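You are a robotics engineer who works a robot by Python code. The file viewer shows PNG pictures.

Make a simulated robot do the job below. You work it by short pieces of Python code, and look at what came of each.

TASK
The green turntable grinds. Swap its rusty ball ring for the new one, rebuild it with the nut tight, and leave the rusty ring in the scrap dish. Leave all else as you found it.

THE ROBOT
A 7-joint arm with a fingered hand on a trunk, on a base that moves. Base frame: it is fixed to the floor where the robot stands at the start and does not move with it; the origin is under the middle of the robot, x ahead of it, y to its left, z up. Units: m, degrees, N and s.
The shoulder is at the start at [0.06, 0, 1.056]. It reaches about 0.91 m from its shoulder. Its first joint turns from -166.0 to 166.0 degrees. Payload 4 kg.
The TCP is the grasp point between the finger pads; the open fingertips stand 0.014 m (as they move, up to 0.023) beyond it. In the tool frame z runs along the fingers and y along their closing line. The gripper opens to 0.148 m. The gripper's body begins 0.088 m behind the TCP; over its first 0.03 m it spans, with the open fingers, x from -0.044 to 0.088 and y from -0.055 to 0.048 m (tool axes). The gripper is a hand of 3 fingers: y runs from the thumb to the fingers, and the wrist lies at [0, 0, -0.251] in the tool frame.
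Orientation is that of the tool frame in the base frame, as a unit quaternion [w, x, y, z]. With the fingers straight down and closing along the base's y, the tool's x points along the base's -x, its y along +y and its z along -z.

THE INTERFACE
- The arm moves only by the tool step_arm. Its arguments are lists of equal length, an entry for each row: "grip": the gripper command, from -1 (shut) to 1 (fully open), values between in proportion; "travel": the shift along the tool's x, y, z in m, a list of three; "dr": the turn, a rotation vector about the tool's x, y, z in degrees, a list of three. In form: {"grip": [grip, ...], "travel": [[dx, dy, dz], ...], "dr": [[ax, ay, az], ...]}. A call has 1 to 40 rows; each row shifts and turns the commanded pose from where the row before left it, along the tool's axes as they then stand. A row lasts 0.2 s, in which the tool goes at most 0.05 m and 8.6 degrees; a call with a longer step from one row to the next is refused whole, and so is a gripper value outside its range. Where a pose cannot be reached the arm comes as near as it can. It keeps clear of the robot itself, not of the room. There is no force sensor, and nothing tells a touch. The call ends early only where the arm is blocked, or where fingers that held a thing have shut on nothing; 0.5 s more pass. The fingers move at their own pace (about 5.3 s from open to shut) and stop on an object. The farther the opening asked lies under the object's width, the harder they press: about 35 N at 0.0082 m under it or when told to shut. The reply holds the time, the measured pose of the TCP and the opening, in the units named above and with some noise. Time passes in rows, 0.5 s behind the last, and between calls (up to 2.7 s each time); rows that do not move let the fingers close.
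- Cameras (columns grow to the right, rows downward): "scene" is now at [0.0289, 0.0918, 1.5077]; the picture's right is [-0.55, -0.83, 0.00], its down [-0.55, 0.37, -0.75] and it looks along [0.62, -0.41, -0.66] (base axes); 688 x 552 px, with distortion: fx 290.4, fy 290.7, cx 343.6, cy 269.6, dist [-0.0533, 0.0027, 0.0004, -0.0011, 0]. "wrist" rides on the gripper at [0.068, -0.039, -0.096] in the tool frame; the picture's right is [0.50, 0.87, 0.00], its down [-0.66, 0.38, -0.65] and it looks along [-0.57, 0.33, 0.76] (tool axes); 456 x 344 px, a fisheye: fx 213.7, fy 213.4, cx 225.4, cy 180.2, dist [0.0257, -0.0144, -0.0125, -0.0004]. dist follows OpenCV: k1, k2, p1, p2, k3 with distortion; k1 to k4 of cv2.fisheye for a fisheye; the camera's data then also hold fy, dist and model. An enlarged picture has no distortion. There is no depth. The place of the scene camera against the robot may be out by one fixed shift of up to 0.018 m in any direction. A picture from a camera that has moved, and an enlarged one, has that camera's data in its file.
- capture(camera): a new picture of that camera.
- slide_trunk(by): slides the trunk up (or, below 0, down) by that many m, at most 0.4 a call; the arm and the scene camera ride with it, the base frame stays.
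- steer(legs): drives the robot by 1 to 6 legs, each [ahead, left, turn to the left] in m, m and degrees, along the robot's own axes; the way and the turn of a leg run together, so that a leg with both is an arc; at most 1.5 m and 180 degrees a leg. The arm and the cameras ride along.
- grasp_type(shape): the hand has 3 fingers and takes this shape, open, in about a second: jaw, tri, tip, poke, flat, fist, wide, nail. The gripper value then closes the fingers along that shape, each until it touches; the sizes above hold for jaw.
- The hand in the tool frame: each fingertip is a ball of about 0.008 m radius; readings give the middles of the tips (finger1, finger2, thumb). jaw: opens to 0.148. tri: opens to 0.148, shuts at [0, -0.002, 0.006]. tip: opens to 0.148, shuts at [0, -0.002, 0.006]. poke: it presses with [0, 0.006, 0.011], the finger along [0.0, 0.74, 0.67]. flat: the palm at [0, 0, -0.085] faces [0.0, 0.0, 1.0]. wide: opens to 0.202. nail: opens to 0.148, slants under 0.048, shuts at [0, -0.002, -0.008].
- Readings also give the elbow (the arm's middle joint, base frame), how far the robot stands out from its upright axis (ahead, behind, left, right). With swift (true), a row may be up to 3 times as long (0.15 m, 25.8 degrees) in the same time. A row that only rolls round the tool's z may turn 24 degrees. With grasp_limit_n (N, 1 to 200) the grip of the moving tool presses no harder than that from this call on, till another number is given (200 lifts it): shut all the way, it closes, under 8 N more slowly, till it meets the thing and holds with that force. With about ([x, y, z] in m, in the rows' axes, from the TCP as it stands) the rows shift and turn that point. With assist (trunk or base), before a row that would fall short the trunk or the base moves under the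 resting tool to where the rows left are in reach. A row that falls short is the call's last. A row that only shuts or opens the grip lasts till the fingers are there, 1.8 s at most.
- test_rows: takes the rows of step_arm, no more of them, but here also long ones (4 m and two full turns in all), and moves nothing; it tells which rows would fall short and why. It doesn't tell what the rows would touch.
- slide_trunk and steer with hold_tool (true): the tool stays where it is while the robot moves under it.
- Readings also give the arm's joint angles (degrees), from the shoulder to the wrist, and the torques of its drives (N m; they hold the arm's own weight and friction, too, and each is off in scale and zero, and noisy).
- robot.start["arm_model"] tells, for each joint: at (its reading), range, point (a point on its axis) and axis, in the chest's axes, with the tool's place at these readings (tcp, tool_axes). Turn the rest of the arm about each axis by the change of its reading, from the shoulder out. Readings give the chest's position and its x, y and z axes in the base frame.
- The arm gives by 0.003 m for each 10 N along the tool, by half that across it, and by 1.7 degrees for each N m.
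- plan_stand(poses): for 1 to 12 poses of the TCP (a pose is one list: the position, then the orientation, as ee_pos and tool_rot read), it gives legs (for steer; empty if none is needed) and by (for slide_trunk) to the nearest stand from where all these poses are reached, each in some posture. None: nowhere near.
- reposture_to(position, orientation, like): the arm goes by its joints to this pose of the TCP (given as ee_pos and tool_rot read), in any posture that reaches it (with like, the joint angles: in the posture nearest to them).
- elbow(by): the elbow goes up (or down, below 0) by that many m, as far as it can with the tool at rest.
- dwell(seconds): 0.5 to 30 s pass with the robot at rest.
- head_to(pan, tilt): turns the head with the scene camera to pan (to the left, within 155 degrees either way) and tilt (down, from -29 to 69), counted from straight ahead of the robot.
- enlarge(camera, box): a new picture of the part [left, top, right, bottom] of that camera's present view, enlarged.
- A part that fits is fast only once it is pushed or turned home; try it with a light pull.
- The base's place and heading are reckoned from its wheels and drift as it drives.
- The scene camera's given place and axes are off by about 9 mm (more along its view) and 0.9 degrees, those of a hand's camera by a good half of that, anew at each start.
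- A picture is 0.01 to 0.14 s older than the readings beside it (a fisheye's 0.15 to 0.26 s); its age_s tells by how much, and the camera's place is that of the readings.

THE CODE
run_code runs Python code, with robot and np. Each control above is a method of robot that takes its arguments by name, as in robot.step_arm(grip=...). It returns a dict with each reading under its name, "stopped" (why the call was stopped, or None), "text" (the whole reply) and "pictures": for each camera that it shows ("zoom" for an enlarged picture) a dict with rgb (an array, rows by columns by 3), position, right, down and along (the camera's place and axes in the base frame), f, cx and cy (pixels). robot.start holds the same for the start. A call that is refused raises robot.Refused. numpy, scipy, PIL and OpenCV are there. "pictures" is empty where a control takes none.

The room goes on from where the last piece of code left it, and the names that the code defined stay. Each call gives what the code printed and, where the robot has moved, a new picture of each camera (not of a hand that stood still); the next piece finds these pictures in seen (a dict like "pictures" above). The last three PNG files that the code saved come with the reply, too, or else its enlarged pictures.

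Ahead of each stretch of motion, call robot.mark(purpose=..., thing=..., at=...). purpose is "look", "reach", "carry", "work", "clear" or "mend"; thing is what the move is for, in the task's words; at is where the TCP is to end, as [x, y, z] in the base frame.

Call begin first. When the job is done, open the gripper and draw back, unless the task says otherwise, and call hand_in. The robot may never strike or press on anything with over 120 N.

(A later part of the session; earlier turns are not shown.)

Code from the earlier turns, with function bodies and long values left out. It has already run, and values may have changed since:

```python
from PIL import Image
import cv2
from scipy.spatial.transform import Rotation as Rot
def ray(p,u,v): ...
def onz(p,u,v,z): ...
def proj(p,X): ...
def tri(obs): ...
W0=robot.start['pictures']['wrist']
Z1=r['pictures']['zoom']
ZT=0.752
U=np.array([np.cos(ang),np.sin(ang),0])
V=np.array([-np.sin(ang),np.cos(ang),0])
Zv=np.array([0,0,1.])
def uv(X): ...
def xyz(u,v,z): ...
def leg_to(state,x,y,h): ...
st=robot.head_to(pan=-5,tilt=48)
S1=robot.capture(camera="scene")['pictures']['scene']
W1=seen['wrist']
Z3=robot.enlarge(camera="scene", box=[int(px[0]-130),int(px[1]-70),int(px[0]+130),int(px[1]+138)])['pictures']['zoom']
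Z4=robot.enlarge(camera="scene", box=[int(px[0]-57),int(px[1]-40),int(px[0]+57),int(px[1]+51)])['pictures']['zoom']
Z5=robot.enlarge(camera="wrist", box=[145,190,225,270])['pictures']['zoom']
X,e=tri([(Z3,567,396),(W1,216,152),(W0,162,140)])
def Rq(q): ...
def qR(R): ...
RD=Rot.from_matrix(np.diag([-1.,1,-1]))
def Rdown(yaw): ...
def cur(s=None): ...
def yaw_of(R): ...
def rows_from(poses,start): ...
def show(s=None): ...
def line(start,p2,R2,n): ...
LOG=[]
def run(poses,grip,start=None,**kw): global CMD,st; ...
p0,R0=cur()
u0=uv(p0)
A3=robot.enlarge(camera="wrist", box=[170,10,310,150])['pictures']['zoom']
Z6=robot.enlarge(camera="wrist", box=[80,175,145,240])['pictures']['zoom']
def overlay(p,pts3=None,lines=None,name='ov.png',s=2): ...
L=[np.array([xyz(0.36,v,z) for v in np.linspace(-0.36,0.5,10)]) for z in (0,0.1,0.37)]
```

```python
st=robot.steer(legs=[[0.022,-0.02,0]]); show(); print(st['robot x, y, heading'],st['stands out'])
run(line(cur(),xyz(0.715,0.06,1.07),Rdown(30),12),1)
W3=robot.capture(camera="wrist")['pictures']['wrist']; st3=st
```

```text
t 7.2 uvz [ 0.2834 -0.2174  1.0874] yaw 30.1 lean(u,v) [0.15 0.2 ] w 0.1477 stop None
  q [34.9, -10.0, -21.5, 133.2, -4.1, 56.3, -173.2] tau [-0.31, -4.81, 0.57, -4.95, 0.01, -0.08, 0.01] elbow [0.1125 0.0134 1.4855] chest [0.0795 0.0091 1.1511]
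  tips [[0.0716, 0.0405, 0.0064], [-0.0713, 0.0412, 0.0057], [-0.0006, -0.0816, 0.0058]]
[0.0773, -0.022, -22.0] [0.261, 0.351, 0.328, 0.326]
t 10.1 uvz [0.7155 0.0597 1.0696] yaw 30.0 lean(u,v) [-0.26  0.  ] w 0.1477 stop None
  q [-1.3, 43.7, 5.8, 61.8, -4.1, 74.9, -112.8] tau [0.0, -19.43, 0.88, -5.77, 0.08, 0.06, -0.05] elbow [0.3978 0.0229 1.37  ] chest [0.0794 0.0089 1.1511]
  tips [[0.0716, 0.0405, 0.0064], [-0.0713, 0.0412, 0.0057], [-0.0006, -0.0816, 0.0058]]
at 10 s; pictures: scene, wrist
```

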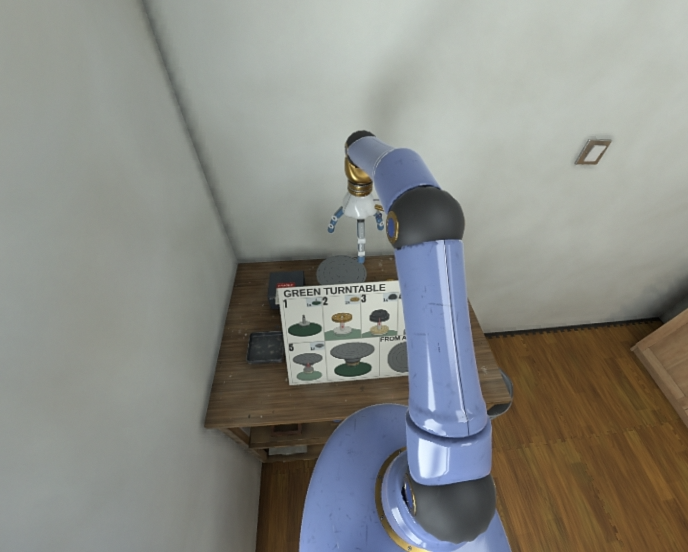

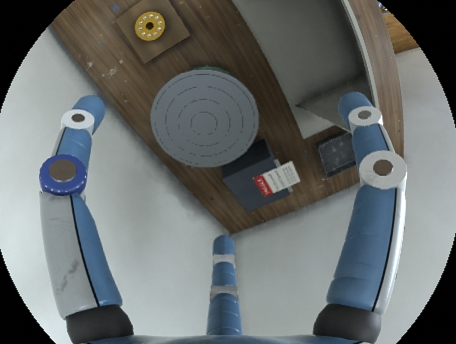

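```python
Zp=robot.enlarge(camera="wrist", box=[140,55,270,185])['pictures']['zoom']
Zr=robot.enlarge(camera="wrist", box=[112,0,192,70])['pictures']['zoom']
Zb=robot.enlarge(camera="wrist", box=[240,145,310,215])['pictures']['zoom']
Zd=robot.enlarge(camera="wrist", box=[280,90,380,190])['pictures']['zoom']
Zs=robot.enlarge(camera="scene", box=[285,200,415,304])['pictures']['zoom']
Za=robot.enlarge(camera="scene", box=[300,115,480,259])['pictures']['zoom']
def up(p,s=2): return cv2.resize(np.ascontiguousarray(p['rgb']),None,fx=s,fy=s,interpolation=cv2.INTER_CUBIC)
def sheet(ims,name):
    h=max(i.shape[0] for i in ims); Image.fromarray(np.hstack([np.pad(i,((0,h-i.shape[0]),(0,0),(0,0))) for i in ims])).save(name)
sheet([up(Zp),up(Zr)],'a.png'); sheet([np.rot90(up(Zb),-1),up(Zd)],'b.png'); sheet([Zs['rgb'],Za['rgb']],'c.png')
print(Zp['rgb'].shape,Zr['rgb'].shape)
```

```text
(456, 456, 3) (456, 456, 3)
at 10 s; pictures: a.png, b.png, c.png
```

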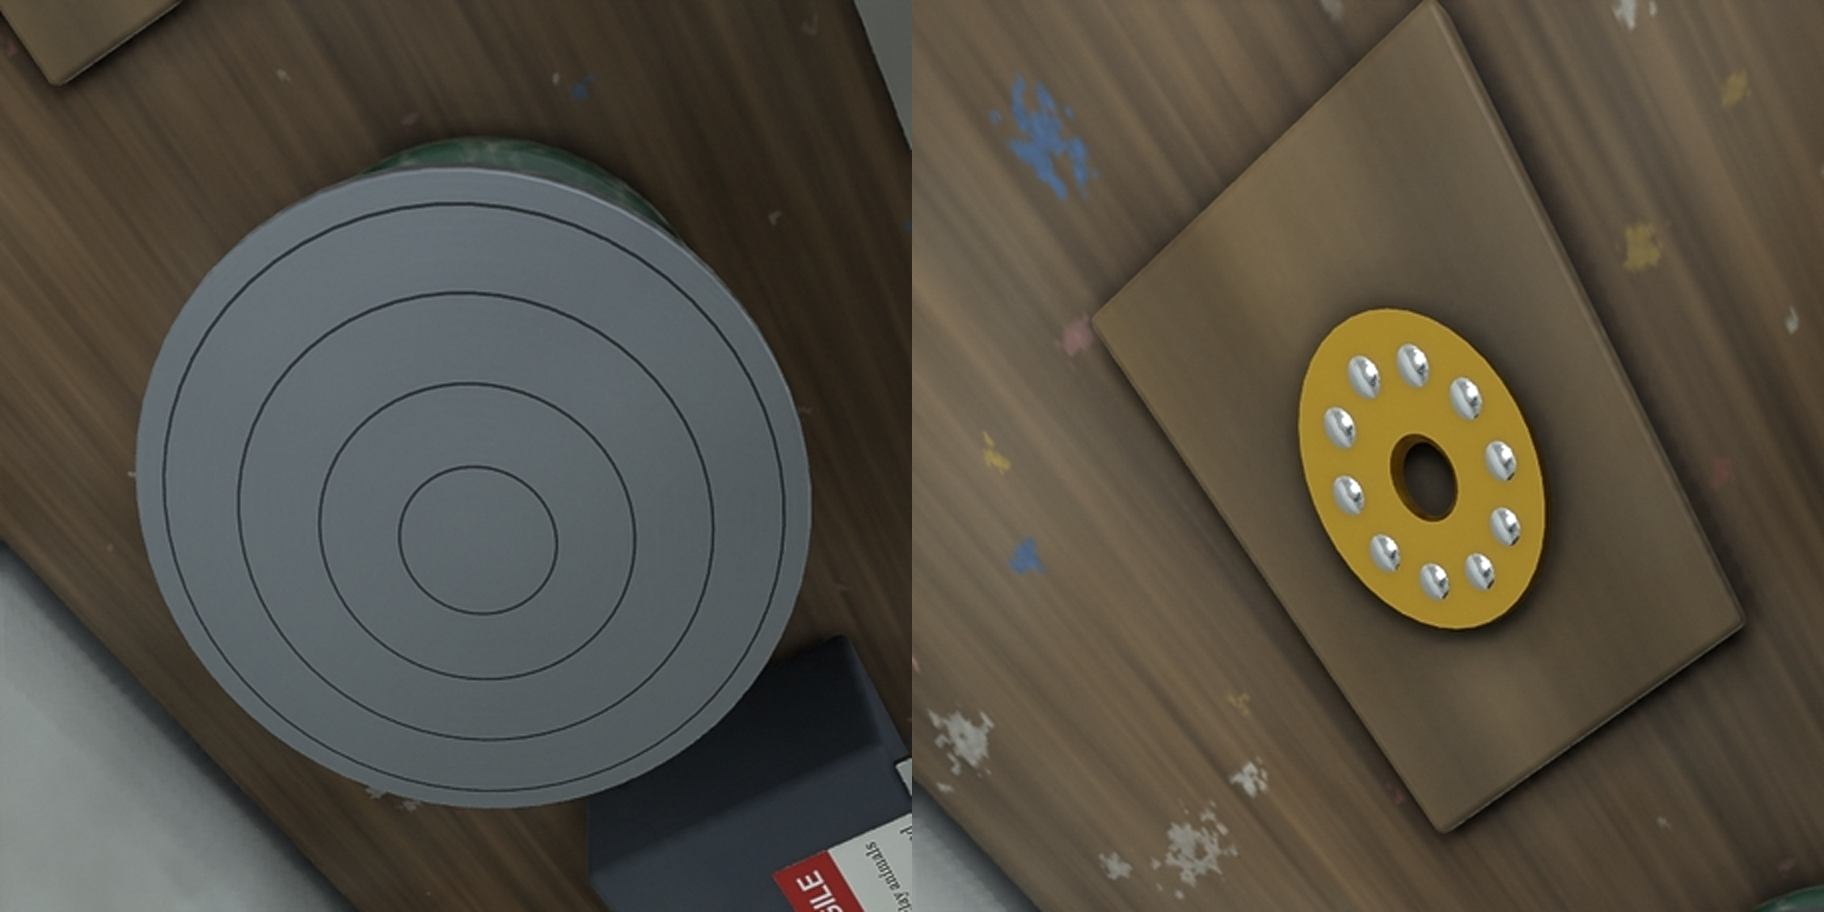

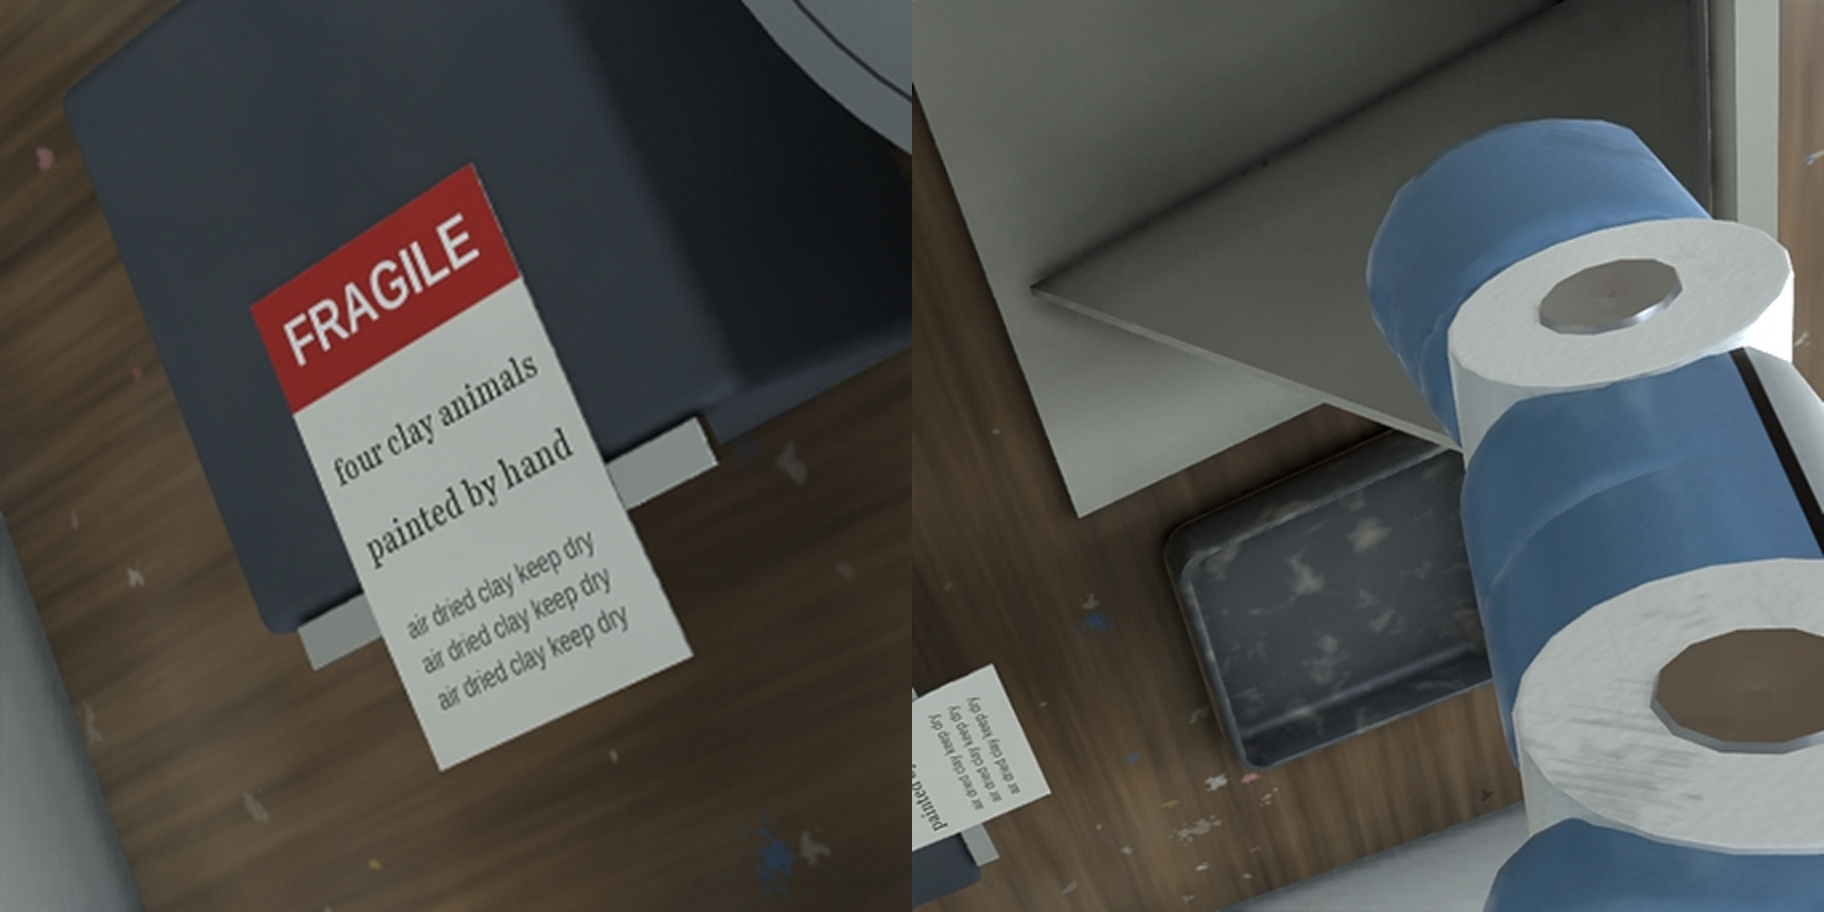

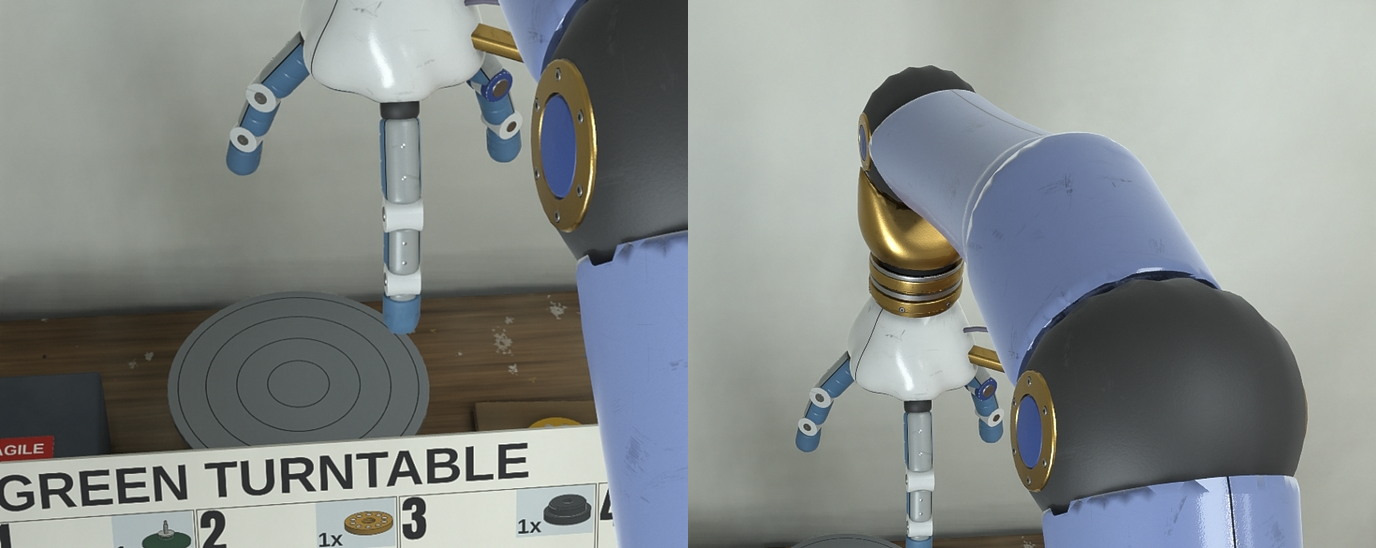

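```python
from scipy.optimize import least_squares
from scipy.ndimage import map_coordinates, gaussian_filter
def tips_w(s):
    p,R=cur(s); return p+R.apply(np.array(s['fingertips']))
print(proj(Zs,tips_w(st)), 'seen: (402,316),(243,160),(504,146)', Zs['f'])
def fitcirc(P):
    P=np.array(P); A=np.c_[2*P[:,0],2*P[:,1],np.ones(len(P))]; s=np.linalg.lstsq(A,(P[:,:2]**2).sum(1),rcond=None)[0]
    r=np.sqrt(s[2]+s[0]**2+s[1]**2); return np.array([s[0],s[1],P[0,2]]),r,np.std(np.hypot(P[:,0]-s[0],P[:,1]-s[1]))
def h(u,v,ox=0,s=2): return ((u-ox+0.5)/s-0.5,(v+0.5)/s-0.5)
ring4=[(450,203),(164,490),(785,510),(490,791)]
rim=[(450,175),(136,490),(811,500),(490,808)]
ring1=[(474,466),(399,538),(557,542),(482,614)]
for z in (0.84,0.85,0.86):
    for L in (rim,ring4,ring1):
        c_,r_,e_=fitcirc([onz(Zp,*h(*q),z) for q in L]); print(z,uv(c_),round(r_,4),round(e_,5))
c_,_,_=fitcirc([onz(Zp,*h(*q),0.85) for q in ring1]); pc=proj(Zp,c_)[0]
X,e=tri([(Zp,*pc),(Zs,298,383)]); print('platter',uv(X),e)
X,e=tri([(Zr,*h(1423,477,912)),(Z5,243,240),(Z6,247,221)]); print('ring',uv(X),e)
X,e=tri([(Zr,*h(1443,831,912)),(Zs,476,402)]); print('pad',uv(X),e)
X,e=tri([(Zr,*h(1196,848,912)),(Zs,501,342)]); print('spot',uv(X),e)
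X,e=tri([(Zr,*h(965,738,912)),(Zs,557,309)]); print('spot2',uv(X),e)
nr=[(1385,309),(1299,425),(1545,510),(1455,629),(1490,370),(1345,560)]
for z in (0.76,0.77):
    c_,r_,e_=fitcirc([onz(Zr,*h(*q,912),z) for q in nr]); print(z,uv(c_),r_,e_)
p,R=cur(); print(R.inv().apply(W3['position']-p),R.inv().apply(W3['along']))
```

```text
[[418.0018 297.8935]
 [256.4445 142.5368]
 [516.7566 129.4275]] seen: (402,316),(243,160),(504,146) 1522.0
0.84 [0.7863 0.1098 0.84  ] 0.0914 0.00037
0.84 [0.7859 0.1095 0.84  ] 0.0846 0.00012
0.84 [0.7857 0.1093 0.84  ] 0.0218 4e-05
0.85 [0.783  0.1062 0.85  ] 0.0886 0.00036
0.85 [0.7826 0.1059 0.85  ] 0.082 0.00012
0.85 [0.7824 0.1057 0.85  ] 0.0211 4e-05
0.86 [0.7796 0.1026 0.86  ] 0.0858 0.00035
0.86 [0.7793 0.1023 0.86  ] 0.0794 0.00012
0.86 [0.7791 0.1021 0.86  ] 0.0204 4e-05
platter [0.7858 0.1093 0.8355] [0.002, 0.002]
ring [ 0.7679 -0.0703  0.7914] [0.0137, 0.0168, 0.0276]
pad [ 0.851  -0.0323  0.7252] [0.0019, 0.0019]
spot [ 0.9358 -0.0696  0.6973] [0.0036, 0.0036]
spot2 [ 0.9748 -0.1246  0.6923] [0.0051, 0.0051]
0.76 [ 0.7861 -0.0868  0.76  ] 0.02841689820173728 0.0001757610786375071
0.77 [ 0.7835 -0.0848  0.77  ] 0.027713857672259097 0.00017141270954705785
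[ 0.0665 -0.0391 -0.0944] [-0.5673  0.3253  0.7566]
at 10 s; pictures: none, as the robot has not moved
```

```python
X,e=tri([(Zp,*pc),(Zs,298+13,383-16)]); print('platter',uv(X),e)
X,e=tri([(Zr,*h(1443,831,912)),(Zs,476+13,402-16)]); print('pad',uv(X),e)
X,e=tri([(Zr,*h(1196,848,912)),(Zs,501+13,342-16)]); print('spot',uv(X),e)
def zoom_at(cam,X,half,ref=None):
    ref=ref or robot.capture(camera=cam)['pictures'][cam]
    q=proj(ref,X)[0]; H,Wd=ref['rgb'].shape[:2]; hy=half if cam=='wrist' else half*0.8
    box=[int(max(0,q[0]-half)),int(max(0,q[1]-hy)),int(min(Wd,q[0]+half)),int(min(H,q[1]+hy))]
    return robot.enlarge(camera=cam,box=box)['pictures']['zoom']
def circ(c,r,n=72):
    t=np.linspace(0,2*np.pi,n); return np.array(c)+r*np.c_[np.cos(t),np.sin(t),0*t]
def sph(p,c,r,n=48):
    d=np.array(c)-p['position']; D=np.linalg.norm(d); d/=D; a=np.cross(d,[0.3,0.5,0.1]); a/=np.linalg.norm(a); b=np.cross(d,a); t=np.linspace(0,2*np.pi,n)
    return np.array(c)+r/np.sqrt(1-(r/D)**2)*(np.outer(np.cos(t),a)+np.outer(np.sin(t),b))
def ov(p,lines=(),pts3=(),s=2):
    im=up(p,s); cols=[(255,0,0),(0,255,0),(0,200,255),(255,255,0),(255,0,255),(255,255,255)]
    for i,L in enumerate(lines):
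        q=(proj(p,L)+0.5)*s-0.5
        cv2.polylines(im,[np.round(q*16).astype(np.int32)],False,cols[i%6],1,cv2.LINE_AA,4)
    for i,X in enumerate(pts3):
        q=(proj(p,X)[0]+0.5)*s-0.5; cv2.drawMarker(im,tuple(np.round(q).astype(int).tolist()),cols[i%6],cv2.MARKER_CROSS,12,1)
    return im
TW=tips_w(st); ZT3=[zoom_at('wrist',t,35,W3) for t in TW]
sheet([ov(z,[sph(z,t,0.008)],[t],s=1.3) for z,t in zip(ZT3,TW)],'a.png')
ps=[]
for i in range(6):
    c=robot.capture(camera='wrist'); w=c['pictures']['wrist']; print(w['position'],w['along'],c.get('ee_pos'),c.get('tool_rot'))
print(c['text'])
```

```text
platter [0.7782 0.101  0.8588] [0.0018, 0.0018]
pad [ 0.8353 -0.0332  0.7622] [0.0014, 0.0014]
spot [ 0.9075 -0.0664  0.7466] [0.0003, 0.0003]
[ 0.6234 -0.2663  1.1642] [ 0.5172  0.3975 -0.758 ] None None
[ 0.6234 -0.2663  1.1642] [ 0.5172  0.3975 -0.758 ] None None
[ 0.6234 -0.2663  1.1642] [ 0.5172  0.3975 -0.758 ] None None
[ 0.6234 -0.2663  1.1642] [ 0.5172  0.3975 -0.758 ] None None
[ 0.6234 -0.2663  1.1642] [ 0.5172  0.3975 -0.758 ] None None
[ 0.6234 -0.2663  1.1642] [ 0.5172  0.3975 -0.758 ] None None
taken
at 10 s; pictures: a.png
```

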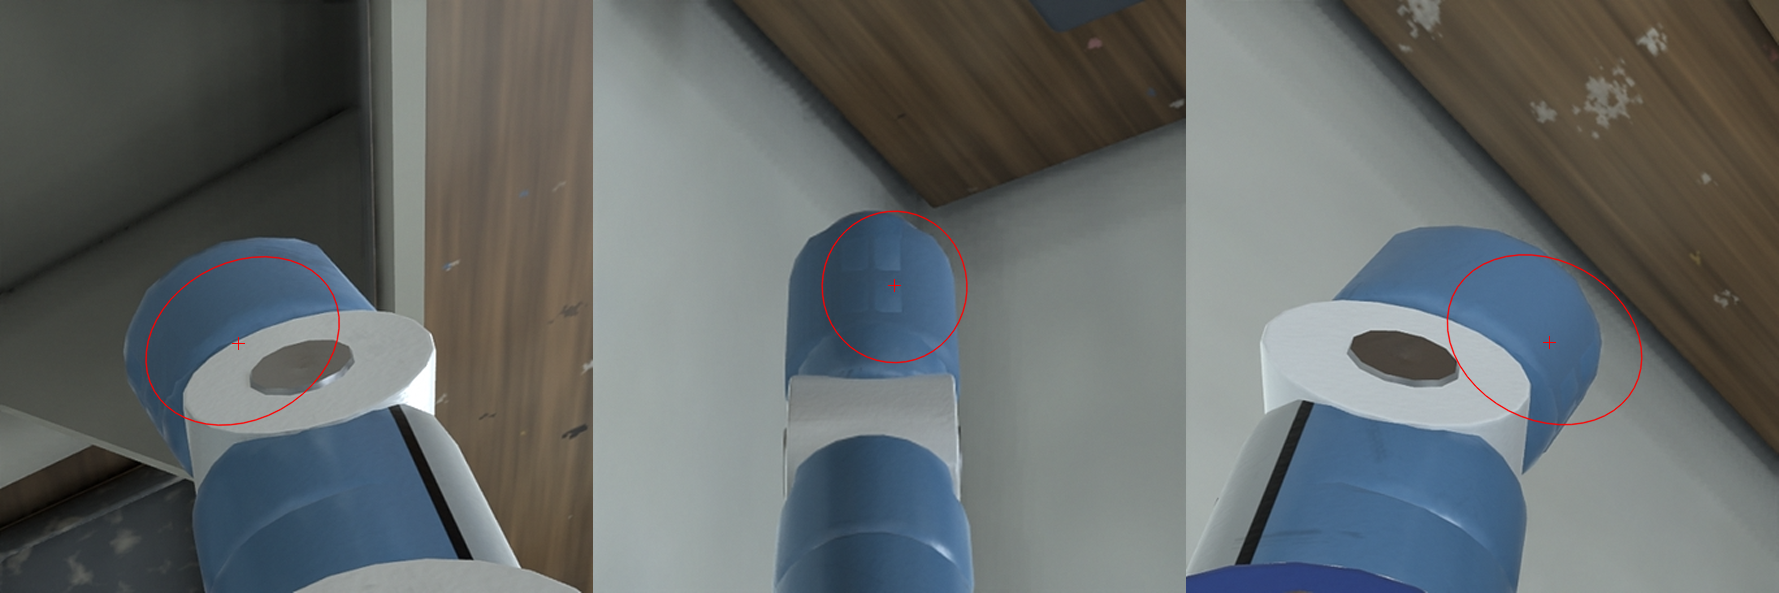

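```python
SN=[]
def snap(boxes=None):
    w=robot.capture(camera='wrist')['pictures']['wrist']
    boxes=boxes or [[x,y,x+110,y+110] for y in (0,90,180) for x in (40,128,217,305)]
    zs=[robot.enlarge(camera='wrist',box=b)['pictures']['zoom'] for b in boxes]
    SN.append(dict(st=st,w=w,zs=zs)); return SN[-1]
snap()
st=robot.grasp_type(shape='wide'); show()
run(line(cur(),xyz(0.779,0.102,0.925),Rdown(0),6),1)
s=snap(); W4=s['w']
Zp2=robot.enlarge(camera="wrist", box=[130,60,320,250])['pictures']['zoom']
Zs2=zoom_at('scene',xyz(0.779,0.102,0.92),60)
sheet([up(Zp2),Zs2['rgb']],'a.png')
```

```text
t 11.0 uvz [0.7157 0.0593 1.0696] yaw 30.0 lean(u,v) [ 0.05 -0.1 ] w 0.2022 stop None
  q [-1.2, 43.3, 5.8, 62.4, -4.1, 74.5, -112.9] tau [-0.13, -19.86, 0.54, -5.83, -0.01, 0.02, -0.01] elbow [0.3963 0.0211 1.3709] chest [0.0797 0.009  1.1511]
  tips [[0.0949, 0.0544, -0.0119], [-0.0939, 0.0551, -0.0111], [-0.0003, -0.1093, -0.0133]]
t 12.7 uvz [0.7796 0.0997 0.9261] yaw 0.0 lean(u,v) [-0.27  0.18] w 0.2022 stop None
  q [-7.2, 69.1, 0.7, 38.2, -0.3, 73.0, -82.0] tau [-0.14, -23.46, 0.42, -5.64, 0.02, 0.02, -0.04] elbow [0.4667 0.0553 1.2335] chest [0.0795 0.0088 1.1512]
  tips [[0.0967, 0.0559, -0.012], [-0.0951, 0.0543, -0.0122], [-0.0003, -0.1093, -0.0133]]
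at 13 s; pictures: scene, wrist, a.png
```

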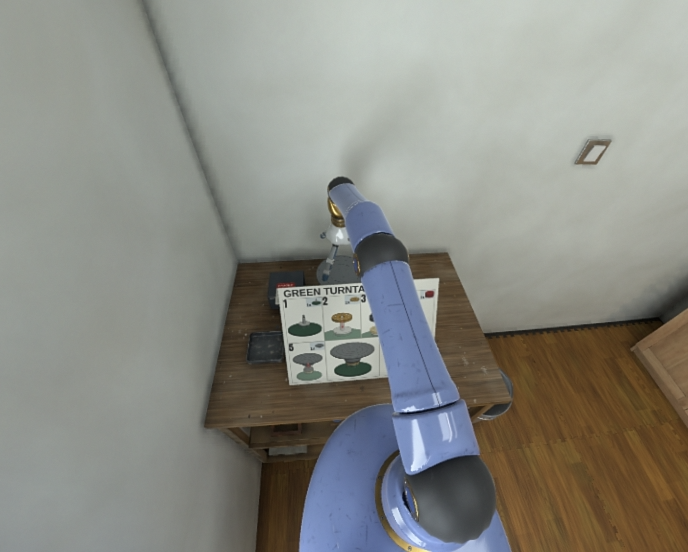

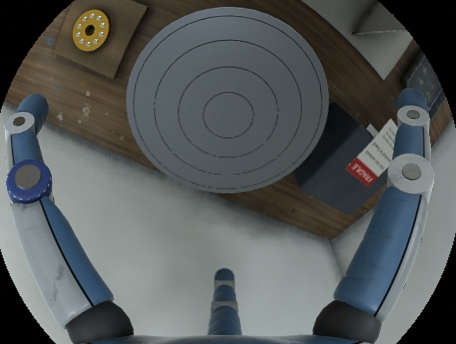

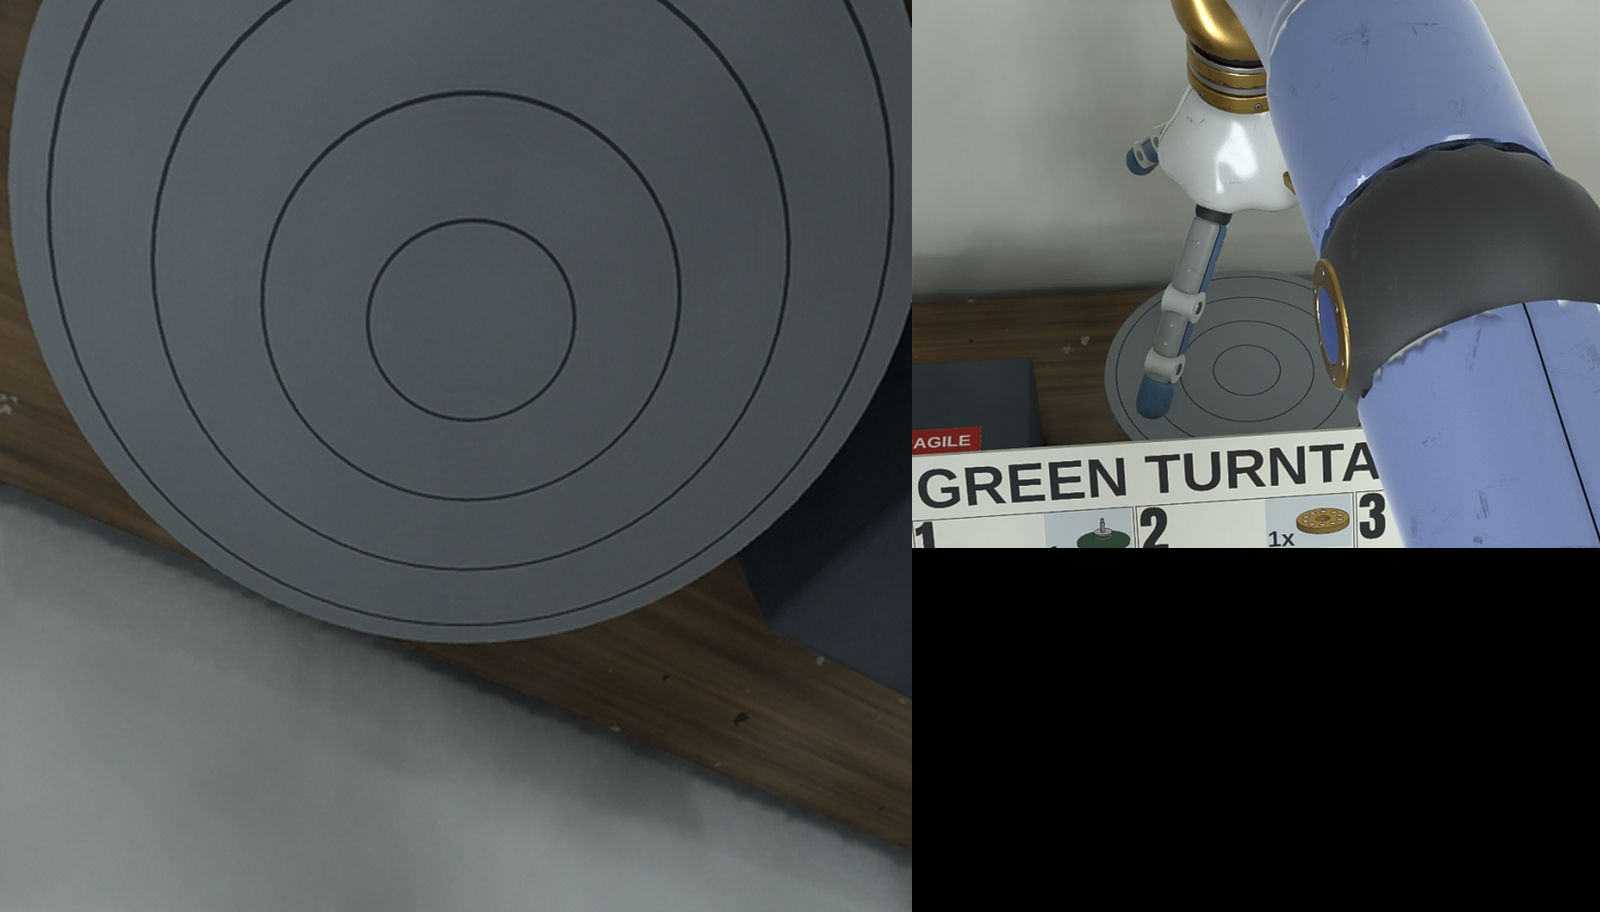

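```python
t=robot.test_rows(grip=[1],travel=[[0.2,0,-0.1]],dr=[[0,0,90]])['text']; print(t)
p,R=cur(); p2=p+R.apply([0.2,0,-0.1]); R2=R*Rot.from_rotvec([0,0,90],degrees=True); print(p2+R2.apply(np.array(st['fingertips'])))
def camR(p): return np.c_[p['right'],p['down'],p['along']]
for s in SN:
    p,R=cur(s['st']); print(R.inv().apply(s['w']['position']-p),(R.inv()*Rot.from_matrix(camR(s['w']))).as_rotvec(degrees=True))
print([ (z['f'],np.allclose(z['along'],s['w']['along'],atol=2e-3)) for z in s['zs']])
CAL=np.zeros(6)  # camera-frame shift (m), rotation (rad)
def fix(p,cal=None):
    cal=CAL if cal is None else cal
    M=Rot.from_matrix(camR(p)).as_matrix(); M2=M@Rot.from_rotvec(cal[3:]).as_matrix()
    q=dict(p); q['position']=np.array(p['position'])+M@cal[:3]; q['right'],q['down'],q['along']=M2[:,0],M2[:,1],M2[:,2]; return q
def ortho(pics,z,u0,u1,v0,v1,res):
    us=np.arange(u1,u0,-res); vs=np.arange(v1,v0,-res); UU,VV=np.meshgrid(us,vs,indexing='ij')
    X=UU.reshape(-1,1)*U+VV.reshape(-1,1)*V+z*Zv
    out=np.zeros(UU.shape+(3,),np.uint8); best=np.zeros(UU.shape)
    for p in pics:
        q=proj(p,X); H,Wd=p['rgb'].shape[:2]
        front=((X-p['position'])@p['along']>0.01)
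        ok=(front&(q[:,0]>1)&(q[:,0]<Wd-2)&(q[:,1]>1)&(q[:,1]<H-2)).reshape(UU.shape)
        mx=q[:,0].reshape(UU.shape).astype(np.float32); my=q[:,1].reshape(UU.shape).astype(np.float32)
        im=cv2.remap(np.ascontiguousarray(p['rgb']),mx,my,cv2.INTER_CUBIC)
        m=ok&(p['f']>best); out[m]=im[m]; best[m]=p['f']
    return out,(lambda c,r: xyz(u1-r*res,v1-c*res,z))
O=[ortho([fix(x) for x in [s['w']]+s['zs']],0.75,0.55,0.98,-0.25,0.52,0.0005)[0] for s in SN]
Image.fromarray(np.vstack(O)).save('a.png')
```

```text
every row is in reach
fingertips at the last pose, as now bent (base frame): [[0.662, -0.061, 1.038], [0.588, -0.237, 1.037], [0.473, -0.086, 1.039]]
[[ 0.6626 -0.0623  1.0391]
 [ 0.5878 -0.2389  1.0387]
 [ 0.4729 -0.0887  1.0409]]
[ 0.0665 -0.0391 -0.0944] [-36.9352 -21.4297  57.4359]
[ 0.0669 -0.0364 -0.0948] [-37.002  -21.309   57.4089]
[(254.8, True), (500.3, True), (492.4, True), (255.1, True), (491.7, True), (782.2, True), (774.9, True), (472.8, True), (453.1, True), (748.2, True), (743.0, True), (433.5, True)]
at 13 s; pictures: scene, wrist, a.png
```

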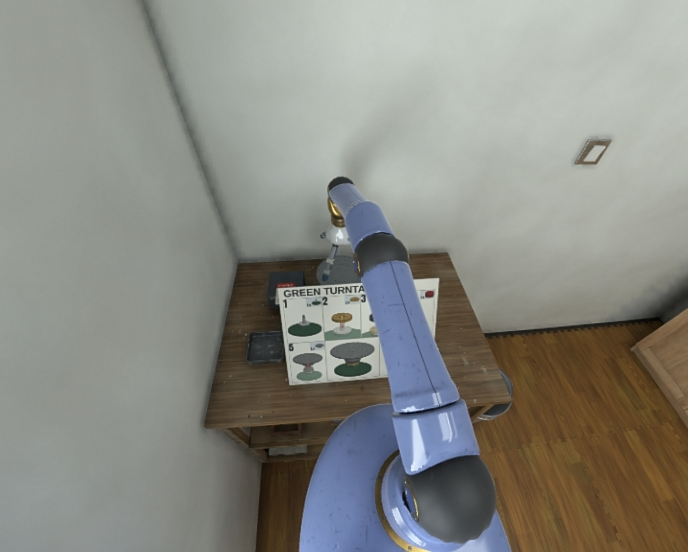

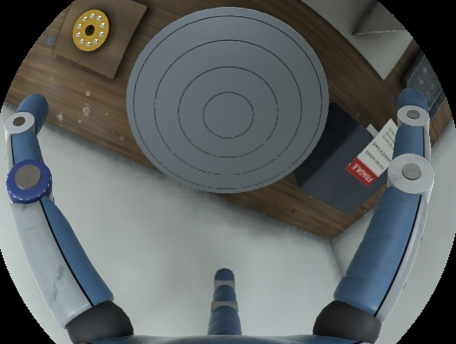

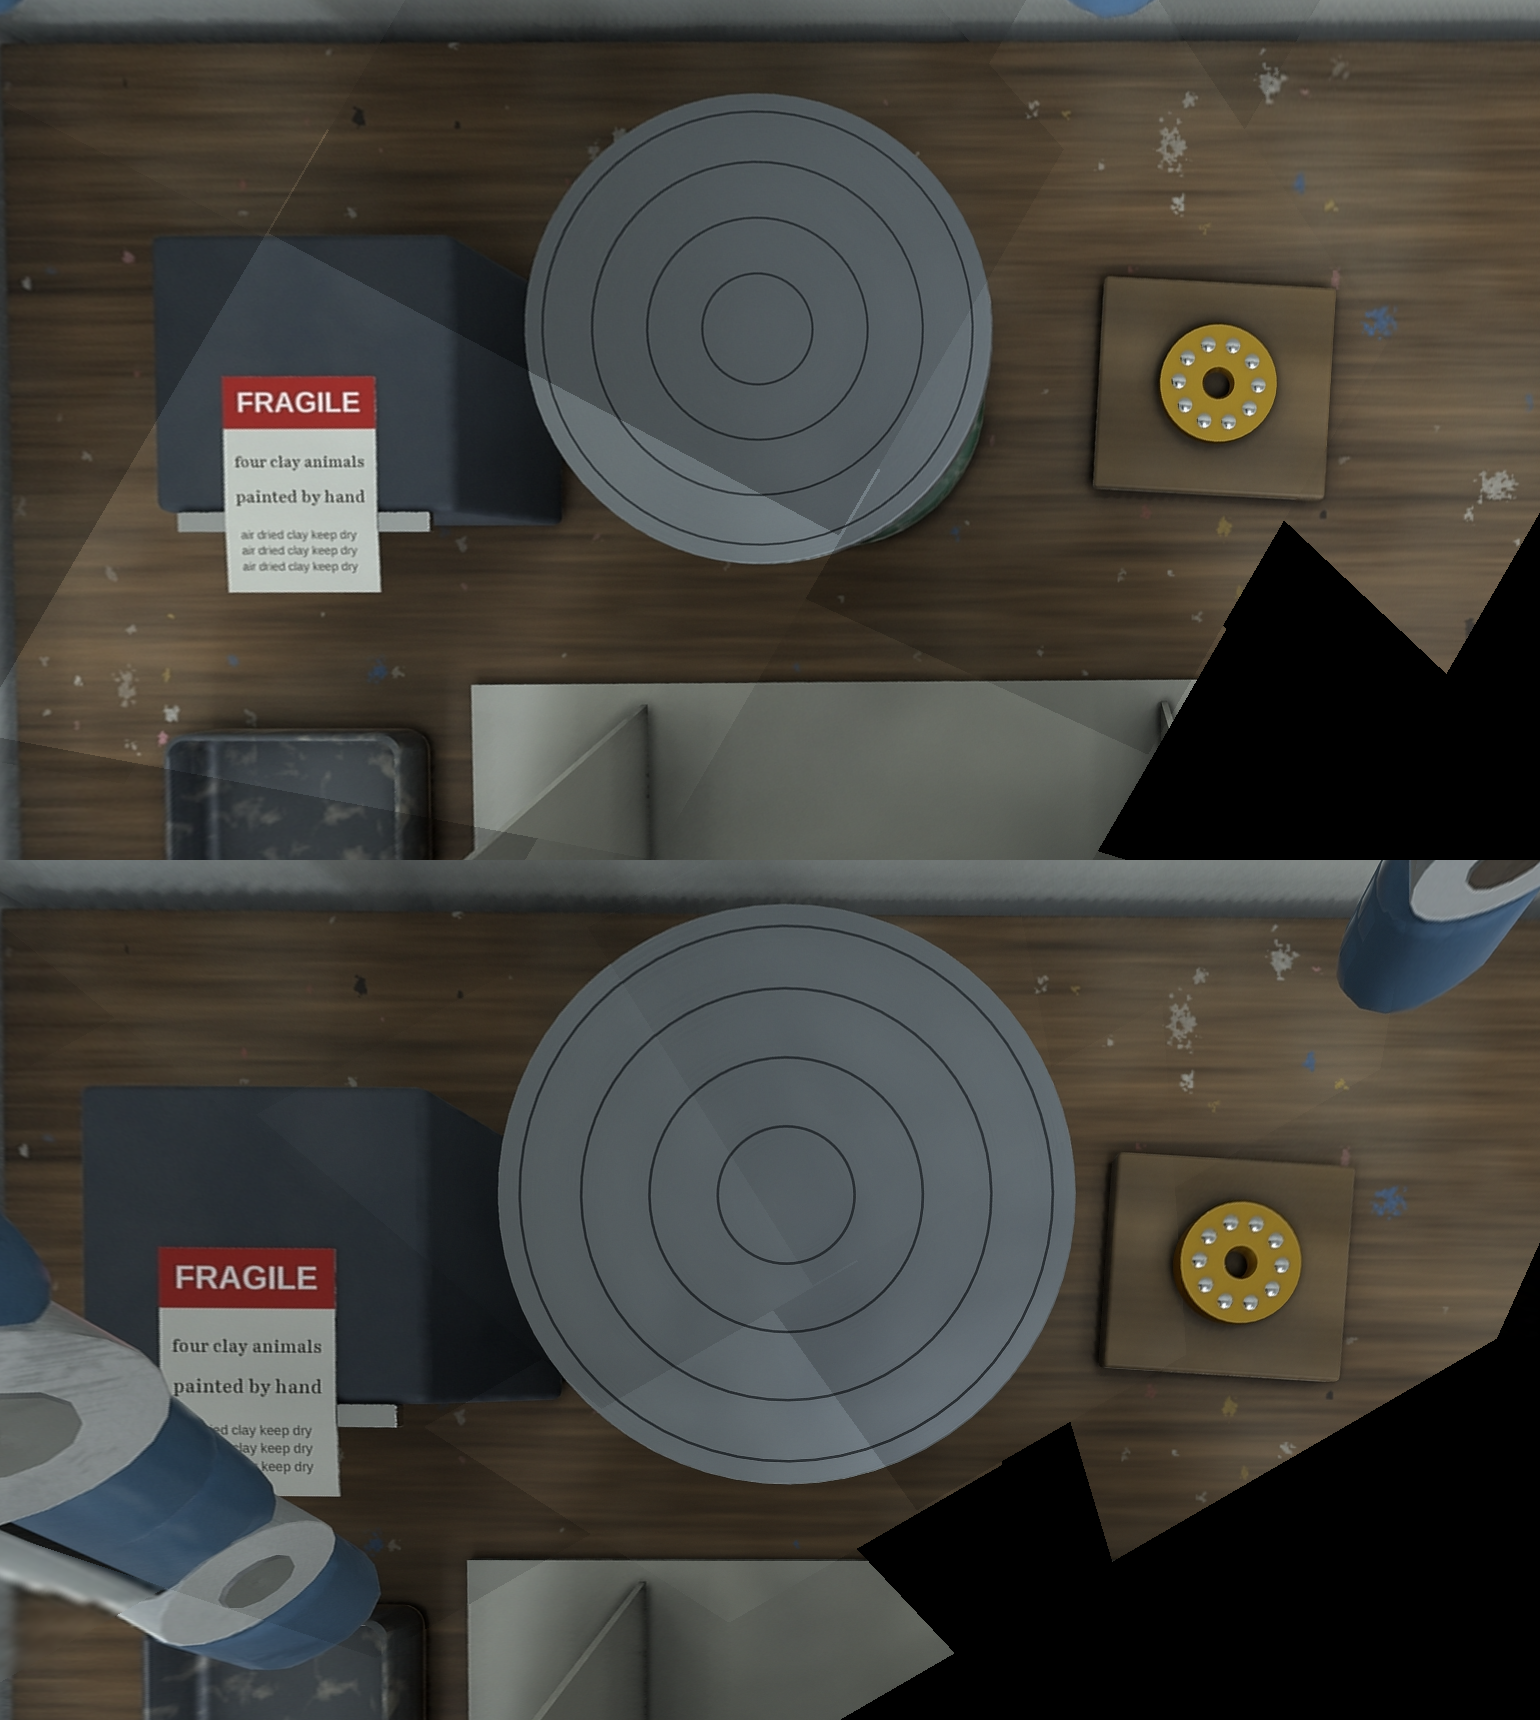

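```python
print(SN[1]['w']['position'],seen['wrist']['position'],robot.capture(camera='wrist')['pictures']['wrist']['position'])
print(W3['position'],SN[0]['w']['position'])
CN=np.array([0.0678,-0.0391,-0.096]); 
RCN=RD.inv()*Rot.from_matrix(camR(W0)); print(RCN.as_matrix())
def tool_from_cam(w):
    R=Rot.from_matrix(camR(w))*RCN.inv(); return np.array(w['position'])-R.apply(CN),R
for s in SN:
    p,R=tool_from_cam(s['w']); print(uv(p),yaw_of(R))
def dirs_cam(w,X,cal):
    q=fix(w,cal); d=(np.atleast_2d(X)-q['position'])@camR(q); return d/np.linalg.norm(d,axis=1,keepdims=True)
def back(w,d,z,cal):
    q=fix(w,cal); D=d@camR(q).T; return q['position']+D*((z-q['position'][2])/D[:,2])[:,None]
def hp(im):
    g=np.log(im.astype(np.float32).mean(2)+8); return gaussian_filter(g,1.0)-gaussian_filter(g,7)
def woodmask(im):
    f=gaussian_filter(im.astype(np.float32),(6,6,0)); return (f[...,0]>f[...,2]*1.22)&(f[...,0]<f[...,2]*2.3)&(f[...,0]>35)&(f[...,0]>f[...,1]*1.05)&(f[...,0]<f[...,1]*1.5)
def match(i,j,z,reg=(0.33,0.96,-0.37,0.52),res=0.0005,hw=24,sr=30,thr=0.75,excl=[(0.72,0.86,-0.17,-0.02)]):
    Oi,f=ortho([fix(x) for x in SN[i]['zs']],z,*reg,res); Oj,_=ortho([fix(x) for x in SN[j]['zs']],z,*reg,res)
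    a,b=hp(Oi),hp(Oj); k=np.ones((2*hw+1,2*hw+1),np.uint8)
    mi=cv2.erode(cv2.morphologyEx(woodmask(Oi).astype(np.uint8),cv2.MORPH_CLOSE,np.ones((35,35),np.uint8))*(Oi.sum(2)>0).astype(np.uint8),k)
    for (u0,u1,v0,v1) in excl: mi[max(0,int((reg[1]-u1)/res)):max(0,int((reg[1]-u0)/res)),max(0,int((reg[3]-v1)/res)):max(0,int((reg[3]-v0)/res))]=0
    P=cv2.goodFeaturesToTrack(a,300,0.02,20,mask=mi,blockSize=9)
    A_=[];B_=[]
    for c,r in ([] if P is None else P[:,0].astype(int)):
        if min(r,c)<hw+sr or r+hw+sr>=a.shape[0] or c+hw+sr>=a.shape[1]: continue
        m=cv2.matchTemplate(b[r-hw-sr:r+hw+sr+1,c-hw-sr:c+hw+sr+1],a[r-hw:r+hw+1,c-hw:c+hw+1],cv2.TM_CCOEFF_NORMED)
        y,x=np.unravel_index(m.argmax(),m.shape)
        if m[y,x]<thr or min(x,y)==0 or max(x,y)==2*sr: continue
        dx=0.5*(m[y,x-1]-m[y,x+1])/(m[y,x-1]-2*m[y,x]+m[y,x+1]); dy=0.5*(m[y-1,x]-m[y+1,x])/(m[y-1,x]-2*m[y,x]+m[y+1,x])
        A_.append(f(c,r)); B_.append(f(c+x-sr+dx,r+y-sr+dy))
    print('match',i,j,len(A_))
    if not A_: return None
    return (i,j,dirs_cam(SN[i]['w'],np.array(A_),CAL),dirs_cam(SN[j]['w'],np.array(B_),CAL))
MT=[match(0,1,0.75)]
def sample(pics,X):
    out=np.full((len(X),3),np.nan); best=np.zeros(len(X))
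    for p in pics:
        q=proj(p,X); H,Wd=p['rgb'].shape[:2]; ok=(q[:,0]>1)&(q[:,0]<Wd-2)&(q[:,1]>1)&(q[:,1]<H-2)&(p['f']>best)
        if ok.any():
            out[ok]=np.stack([map_coordinates(p['rgb'][...,k].astype(float),[q[ok,1],q[ok,0]],order=1) for k in range(3)],1); best[ok]=p['f']
    return out
def profile(pics,X):
    bestp=None
    for p in pics:
        q=proj(p,X[[0,-1]]); H,Wd=p['rgb'].shape[:2]
        if (q>1).all() and (q[:,0]<Wd-2).all() and (q[:,1]<H-2).all() and (bestp is None or p['f']>bestp['f']): bestp=p
    if bestp is None: return None
    q=proj(bestp,X).astype(np.float32)
    return cv2.remap(bestp['rgb'].astype(np.float32),q[:,:1],q[:,1:],cv2.INTER_LINEAR)[:,0]
def edge_circle(pics,c,r,dr,mode='dark',angs=None,n=81):
    pts=[]
    for a_ in (np.radians(np.arange(0,360,6)) if angs is None else np.radians(angs)):
        e=np.cos(a_)*U+np.sin(a_)*V; rr=np.linspace(r-dr,r+dr,n); X=np.array(c)+np.outer(rr,e); I=profile(pics,X)
        if I is None: continue
        if mode=='dark': sc=-gaussian_filter(I.mean(1),1.5)
        else: sc=np.linalg.norm(np.gradient(gaussian_filter(I,(1.5,0)),axis=0),axis=1)
        k=sc.argmax()
        if 0<k<n-1: pts.append(X[k]+e*(rr[1]-rr[0])*0.5*(sc[k-1]-sc[k+1])/(sc[k-1]-2*sc[k]+sc[k+1]-1e-9))
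    P=np.array(pts)
    for _ in range(6):
        c2,r2,e2=fitcirc(P); d=np.abs(np.hypot(*(P[:,:2]-c2[:2]).T)-r2); P=P[d<max(2.0*e2,0.00015)]
    return P,fitcirc(P)
PR=[]
for i,(cc,rr,R4) in enumerate([(757,328,215),(786,1194-860,267)]):
    w=SN[i]['w']; X=xyz(0.98-rr*0.0005,0.52-cc*0.0005,0.75); k=(w['position'][2]-0.858)/(w['position'][2]-0.75); c0=w['position']+(X-w['position'])*k
    for m,fr in enumerate((0.258,0.514,0.77,1.0)):
        P,fc=edge_circle([fix(x) for x in SN[i]['zs']],c0,R4*0.0005*k*fr,0.003); print(i,m,len(P),uv(fc[0]),fc[1:]); PR.append((i,m,dirs_cam(w,P,CAL)))
```

```text
[ 0.683  -0.2147  1.0211] [ 0.683  -0.2147  1.0211] [ 0.683  -0.2147  1.0211]
[ 0.6234 -0.2663  1.1642] [ 0.6234 -0.2663  1.1642]
[[ 0.5    -0.6563 -0.565 ]
 [ 0.866   0.3784  0.3268]
 [-0.0007 -0.6527  0.7576]]
[0.717  0.0602 1.0682] [ 0.1116  0.0854 29.8379]
[0.7807 0.1025 0.925 ] [ 0.3047  0.0933 -0.0301]
match 0 1 18
0 0 59 [0.7798 0.1027 0.858 ] (np.float64(0.020441339494896266), np.float64(7.949357093147338e-05))
0 1 59 [0.7799 0.1027 0.858 ] (np.float64(0.04086067770530436), np.float64(0.0001412359779160839))
0 2 60 [0.78   0.1027 0.858 ] (np.float64(0.06133037243177738), np.float64(0.000196570404356458))
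0 3 60 [0.7801 0.1027 0.858 ] (np.float64(0.07974726587933145), np.float64(0.0002592988259339672))
1 0 60 [0.7731 0.1016 0.858 ] (np.float64(0.020598675178787322), np.float64(3.394117234080277e-05))
1 1 58 [0.7732 0.1016 0.858 ] (np.float64(0.04118598372041804), np.float64(6.768321308226629e-05))
1 2 59 [0.7733 0.1016 0.858 ] (np.float64(0.061773114567800484), np.float64(0.00010441010119486886))
1 3 60 [0.7735 0.1016 0.858 ] (np.float64(0.08030508201532113), np.float64(0.00013971377856229403))
at 13 s; pictures: none, as the robot has not moved
```

```python
def zdir(z,u,v):
    d=np.array([(u-z['cx'])/z['f'],(v-z['cy'])/z['f'],1]); return d/np.linalg.norm(d)
# mirror symmetry of the hand about the plane camera/finger2
nrm=np.array([0.5,0.866,0])
F2=[zdir(ZT3[1],*h(872,285,593,1.3)),zdir(ZT3[1],*h(873.5,560,593,1.3))]
PIN=[(zdir(ZT3[0],*h(302,365,0,1.3)),zdir(ZT3[2],*h(1405,356,1186,1.3)))]
def hand_res(cal):
    M=RCN.as_matrix(); o=CN+M@cal[:3]; M2=M@Rot.from_rotvec(cal[3:]).as_matrix(); r=[]
    r.append((o+M2@F2[0]*0.189)@nrm/0.0005); r.append((o+M2@F2[1]*0.157)@nrm/0.0005)
    for a_,b_ in PIN:
        d1=M2@a_; d2=M2@b_; Hh=np.eye(3)-2*np.outer(nrm,nrm)
        X1=o+d1*0.108; X2=Hh@(o+d2*0.108); dd=X1-X2; dd-=d1*(dd@d1); r+=list(dd/0.001)
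    return r
def resid(x):
    cal=x[:6]; zt,cu,cv,zp=x[6:10]; rad=x[10:14]; r=list(cal[:3]/0.003)+list(cal[3:]/np.radians(0.35))+hand_res(cal)
    for m in MT:
        if m: i,j,a_,b_=m; r+=list(((back(SN[i]['w'],a_,zt,cal)-back(SN[j]['w'],b_,zt,cal))[:,:2]/0.0006).ravel())
    for i,m,d in PR:
        P=back(SN[i]['w'],d,zp,cal)-xyz(cu,cv,zp); r+=list((np.hypot(P[:,0],P[:,1])-rad[m])/0.0004)
    return np.array(r)
x0=np.r_[CAL,0.75,0.775,0.102,0.858,0.02,0.04,0.06,0.08]
sol=least_squares(resid,x0,loss='soft_l1',x_scale=0.001); x=sol.x; sd=np.sqrt(np.diag(np.linalg.inv(sol.jac.T@sol.jac)))
print(x[:3],np.degrees(x[3:6]),x[6:]); print(sd); rr=resid(x); print(rr[:47].round(2),rr[47:].std())
```

```text
[0.0051 0.0108 0.0059] [ 0.4893 -0.545   1.7166] [0.758  0.7783 0.1105 0.8641 0.02   0.0401 0.0601 0.0782]
[0.0008 0.008  0.0092 0.0016 0.0049 0.0051 0.0122 0.001  0.0008 0.0121
 0.0001 0.0001 0.0001 0.0001]
[ 1.71  3.59  1.98  1.4  -1.56  4.9   1.04  1.85  0.23  4.39 -3.89  3.55
  0.95  4.4  -0.59  5.74 -0.91  3.96  0.13  2.96 -2.45  4.57 -0.2  -3.99
  0.67 -3.78 -6.26 -5.69  0.21  5.11 -0.22  2.69 -2.24  4.84 -0.07  4.71
 -0.33  3.84  0.66  4.66 -0.11 -3.3   0.96  5.55 -2.22  4.87 -3.85] 0.1946370274070464
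at 13 s; pictures: none, as the robot has not moved
```

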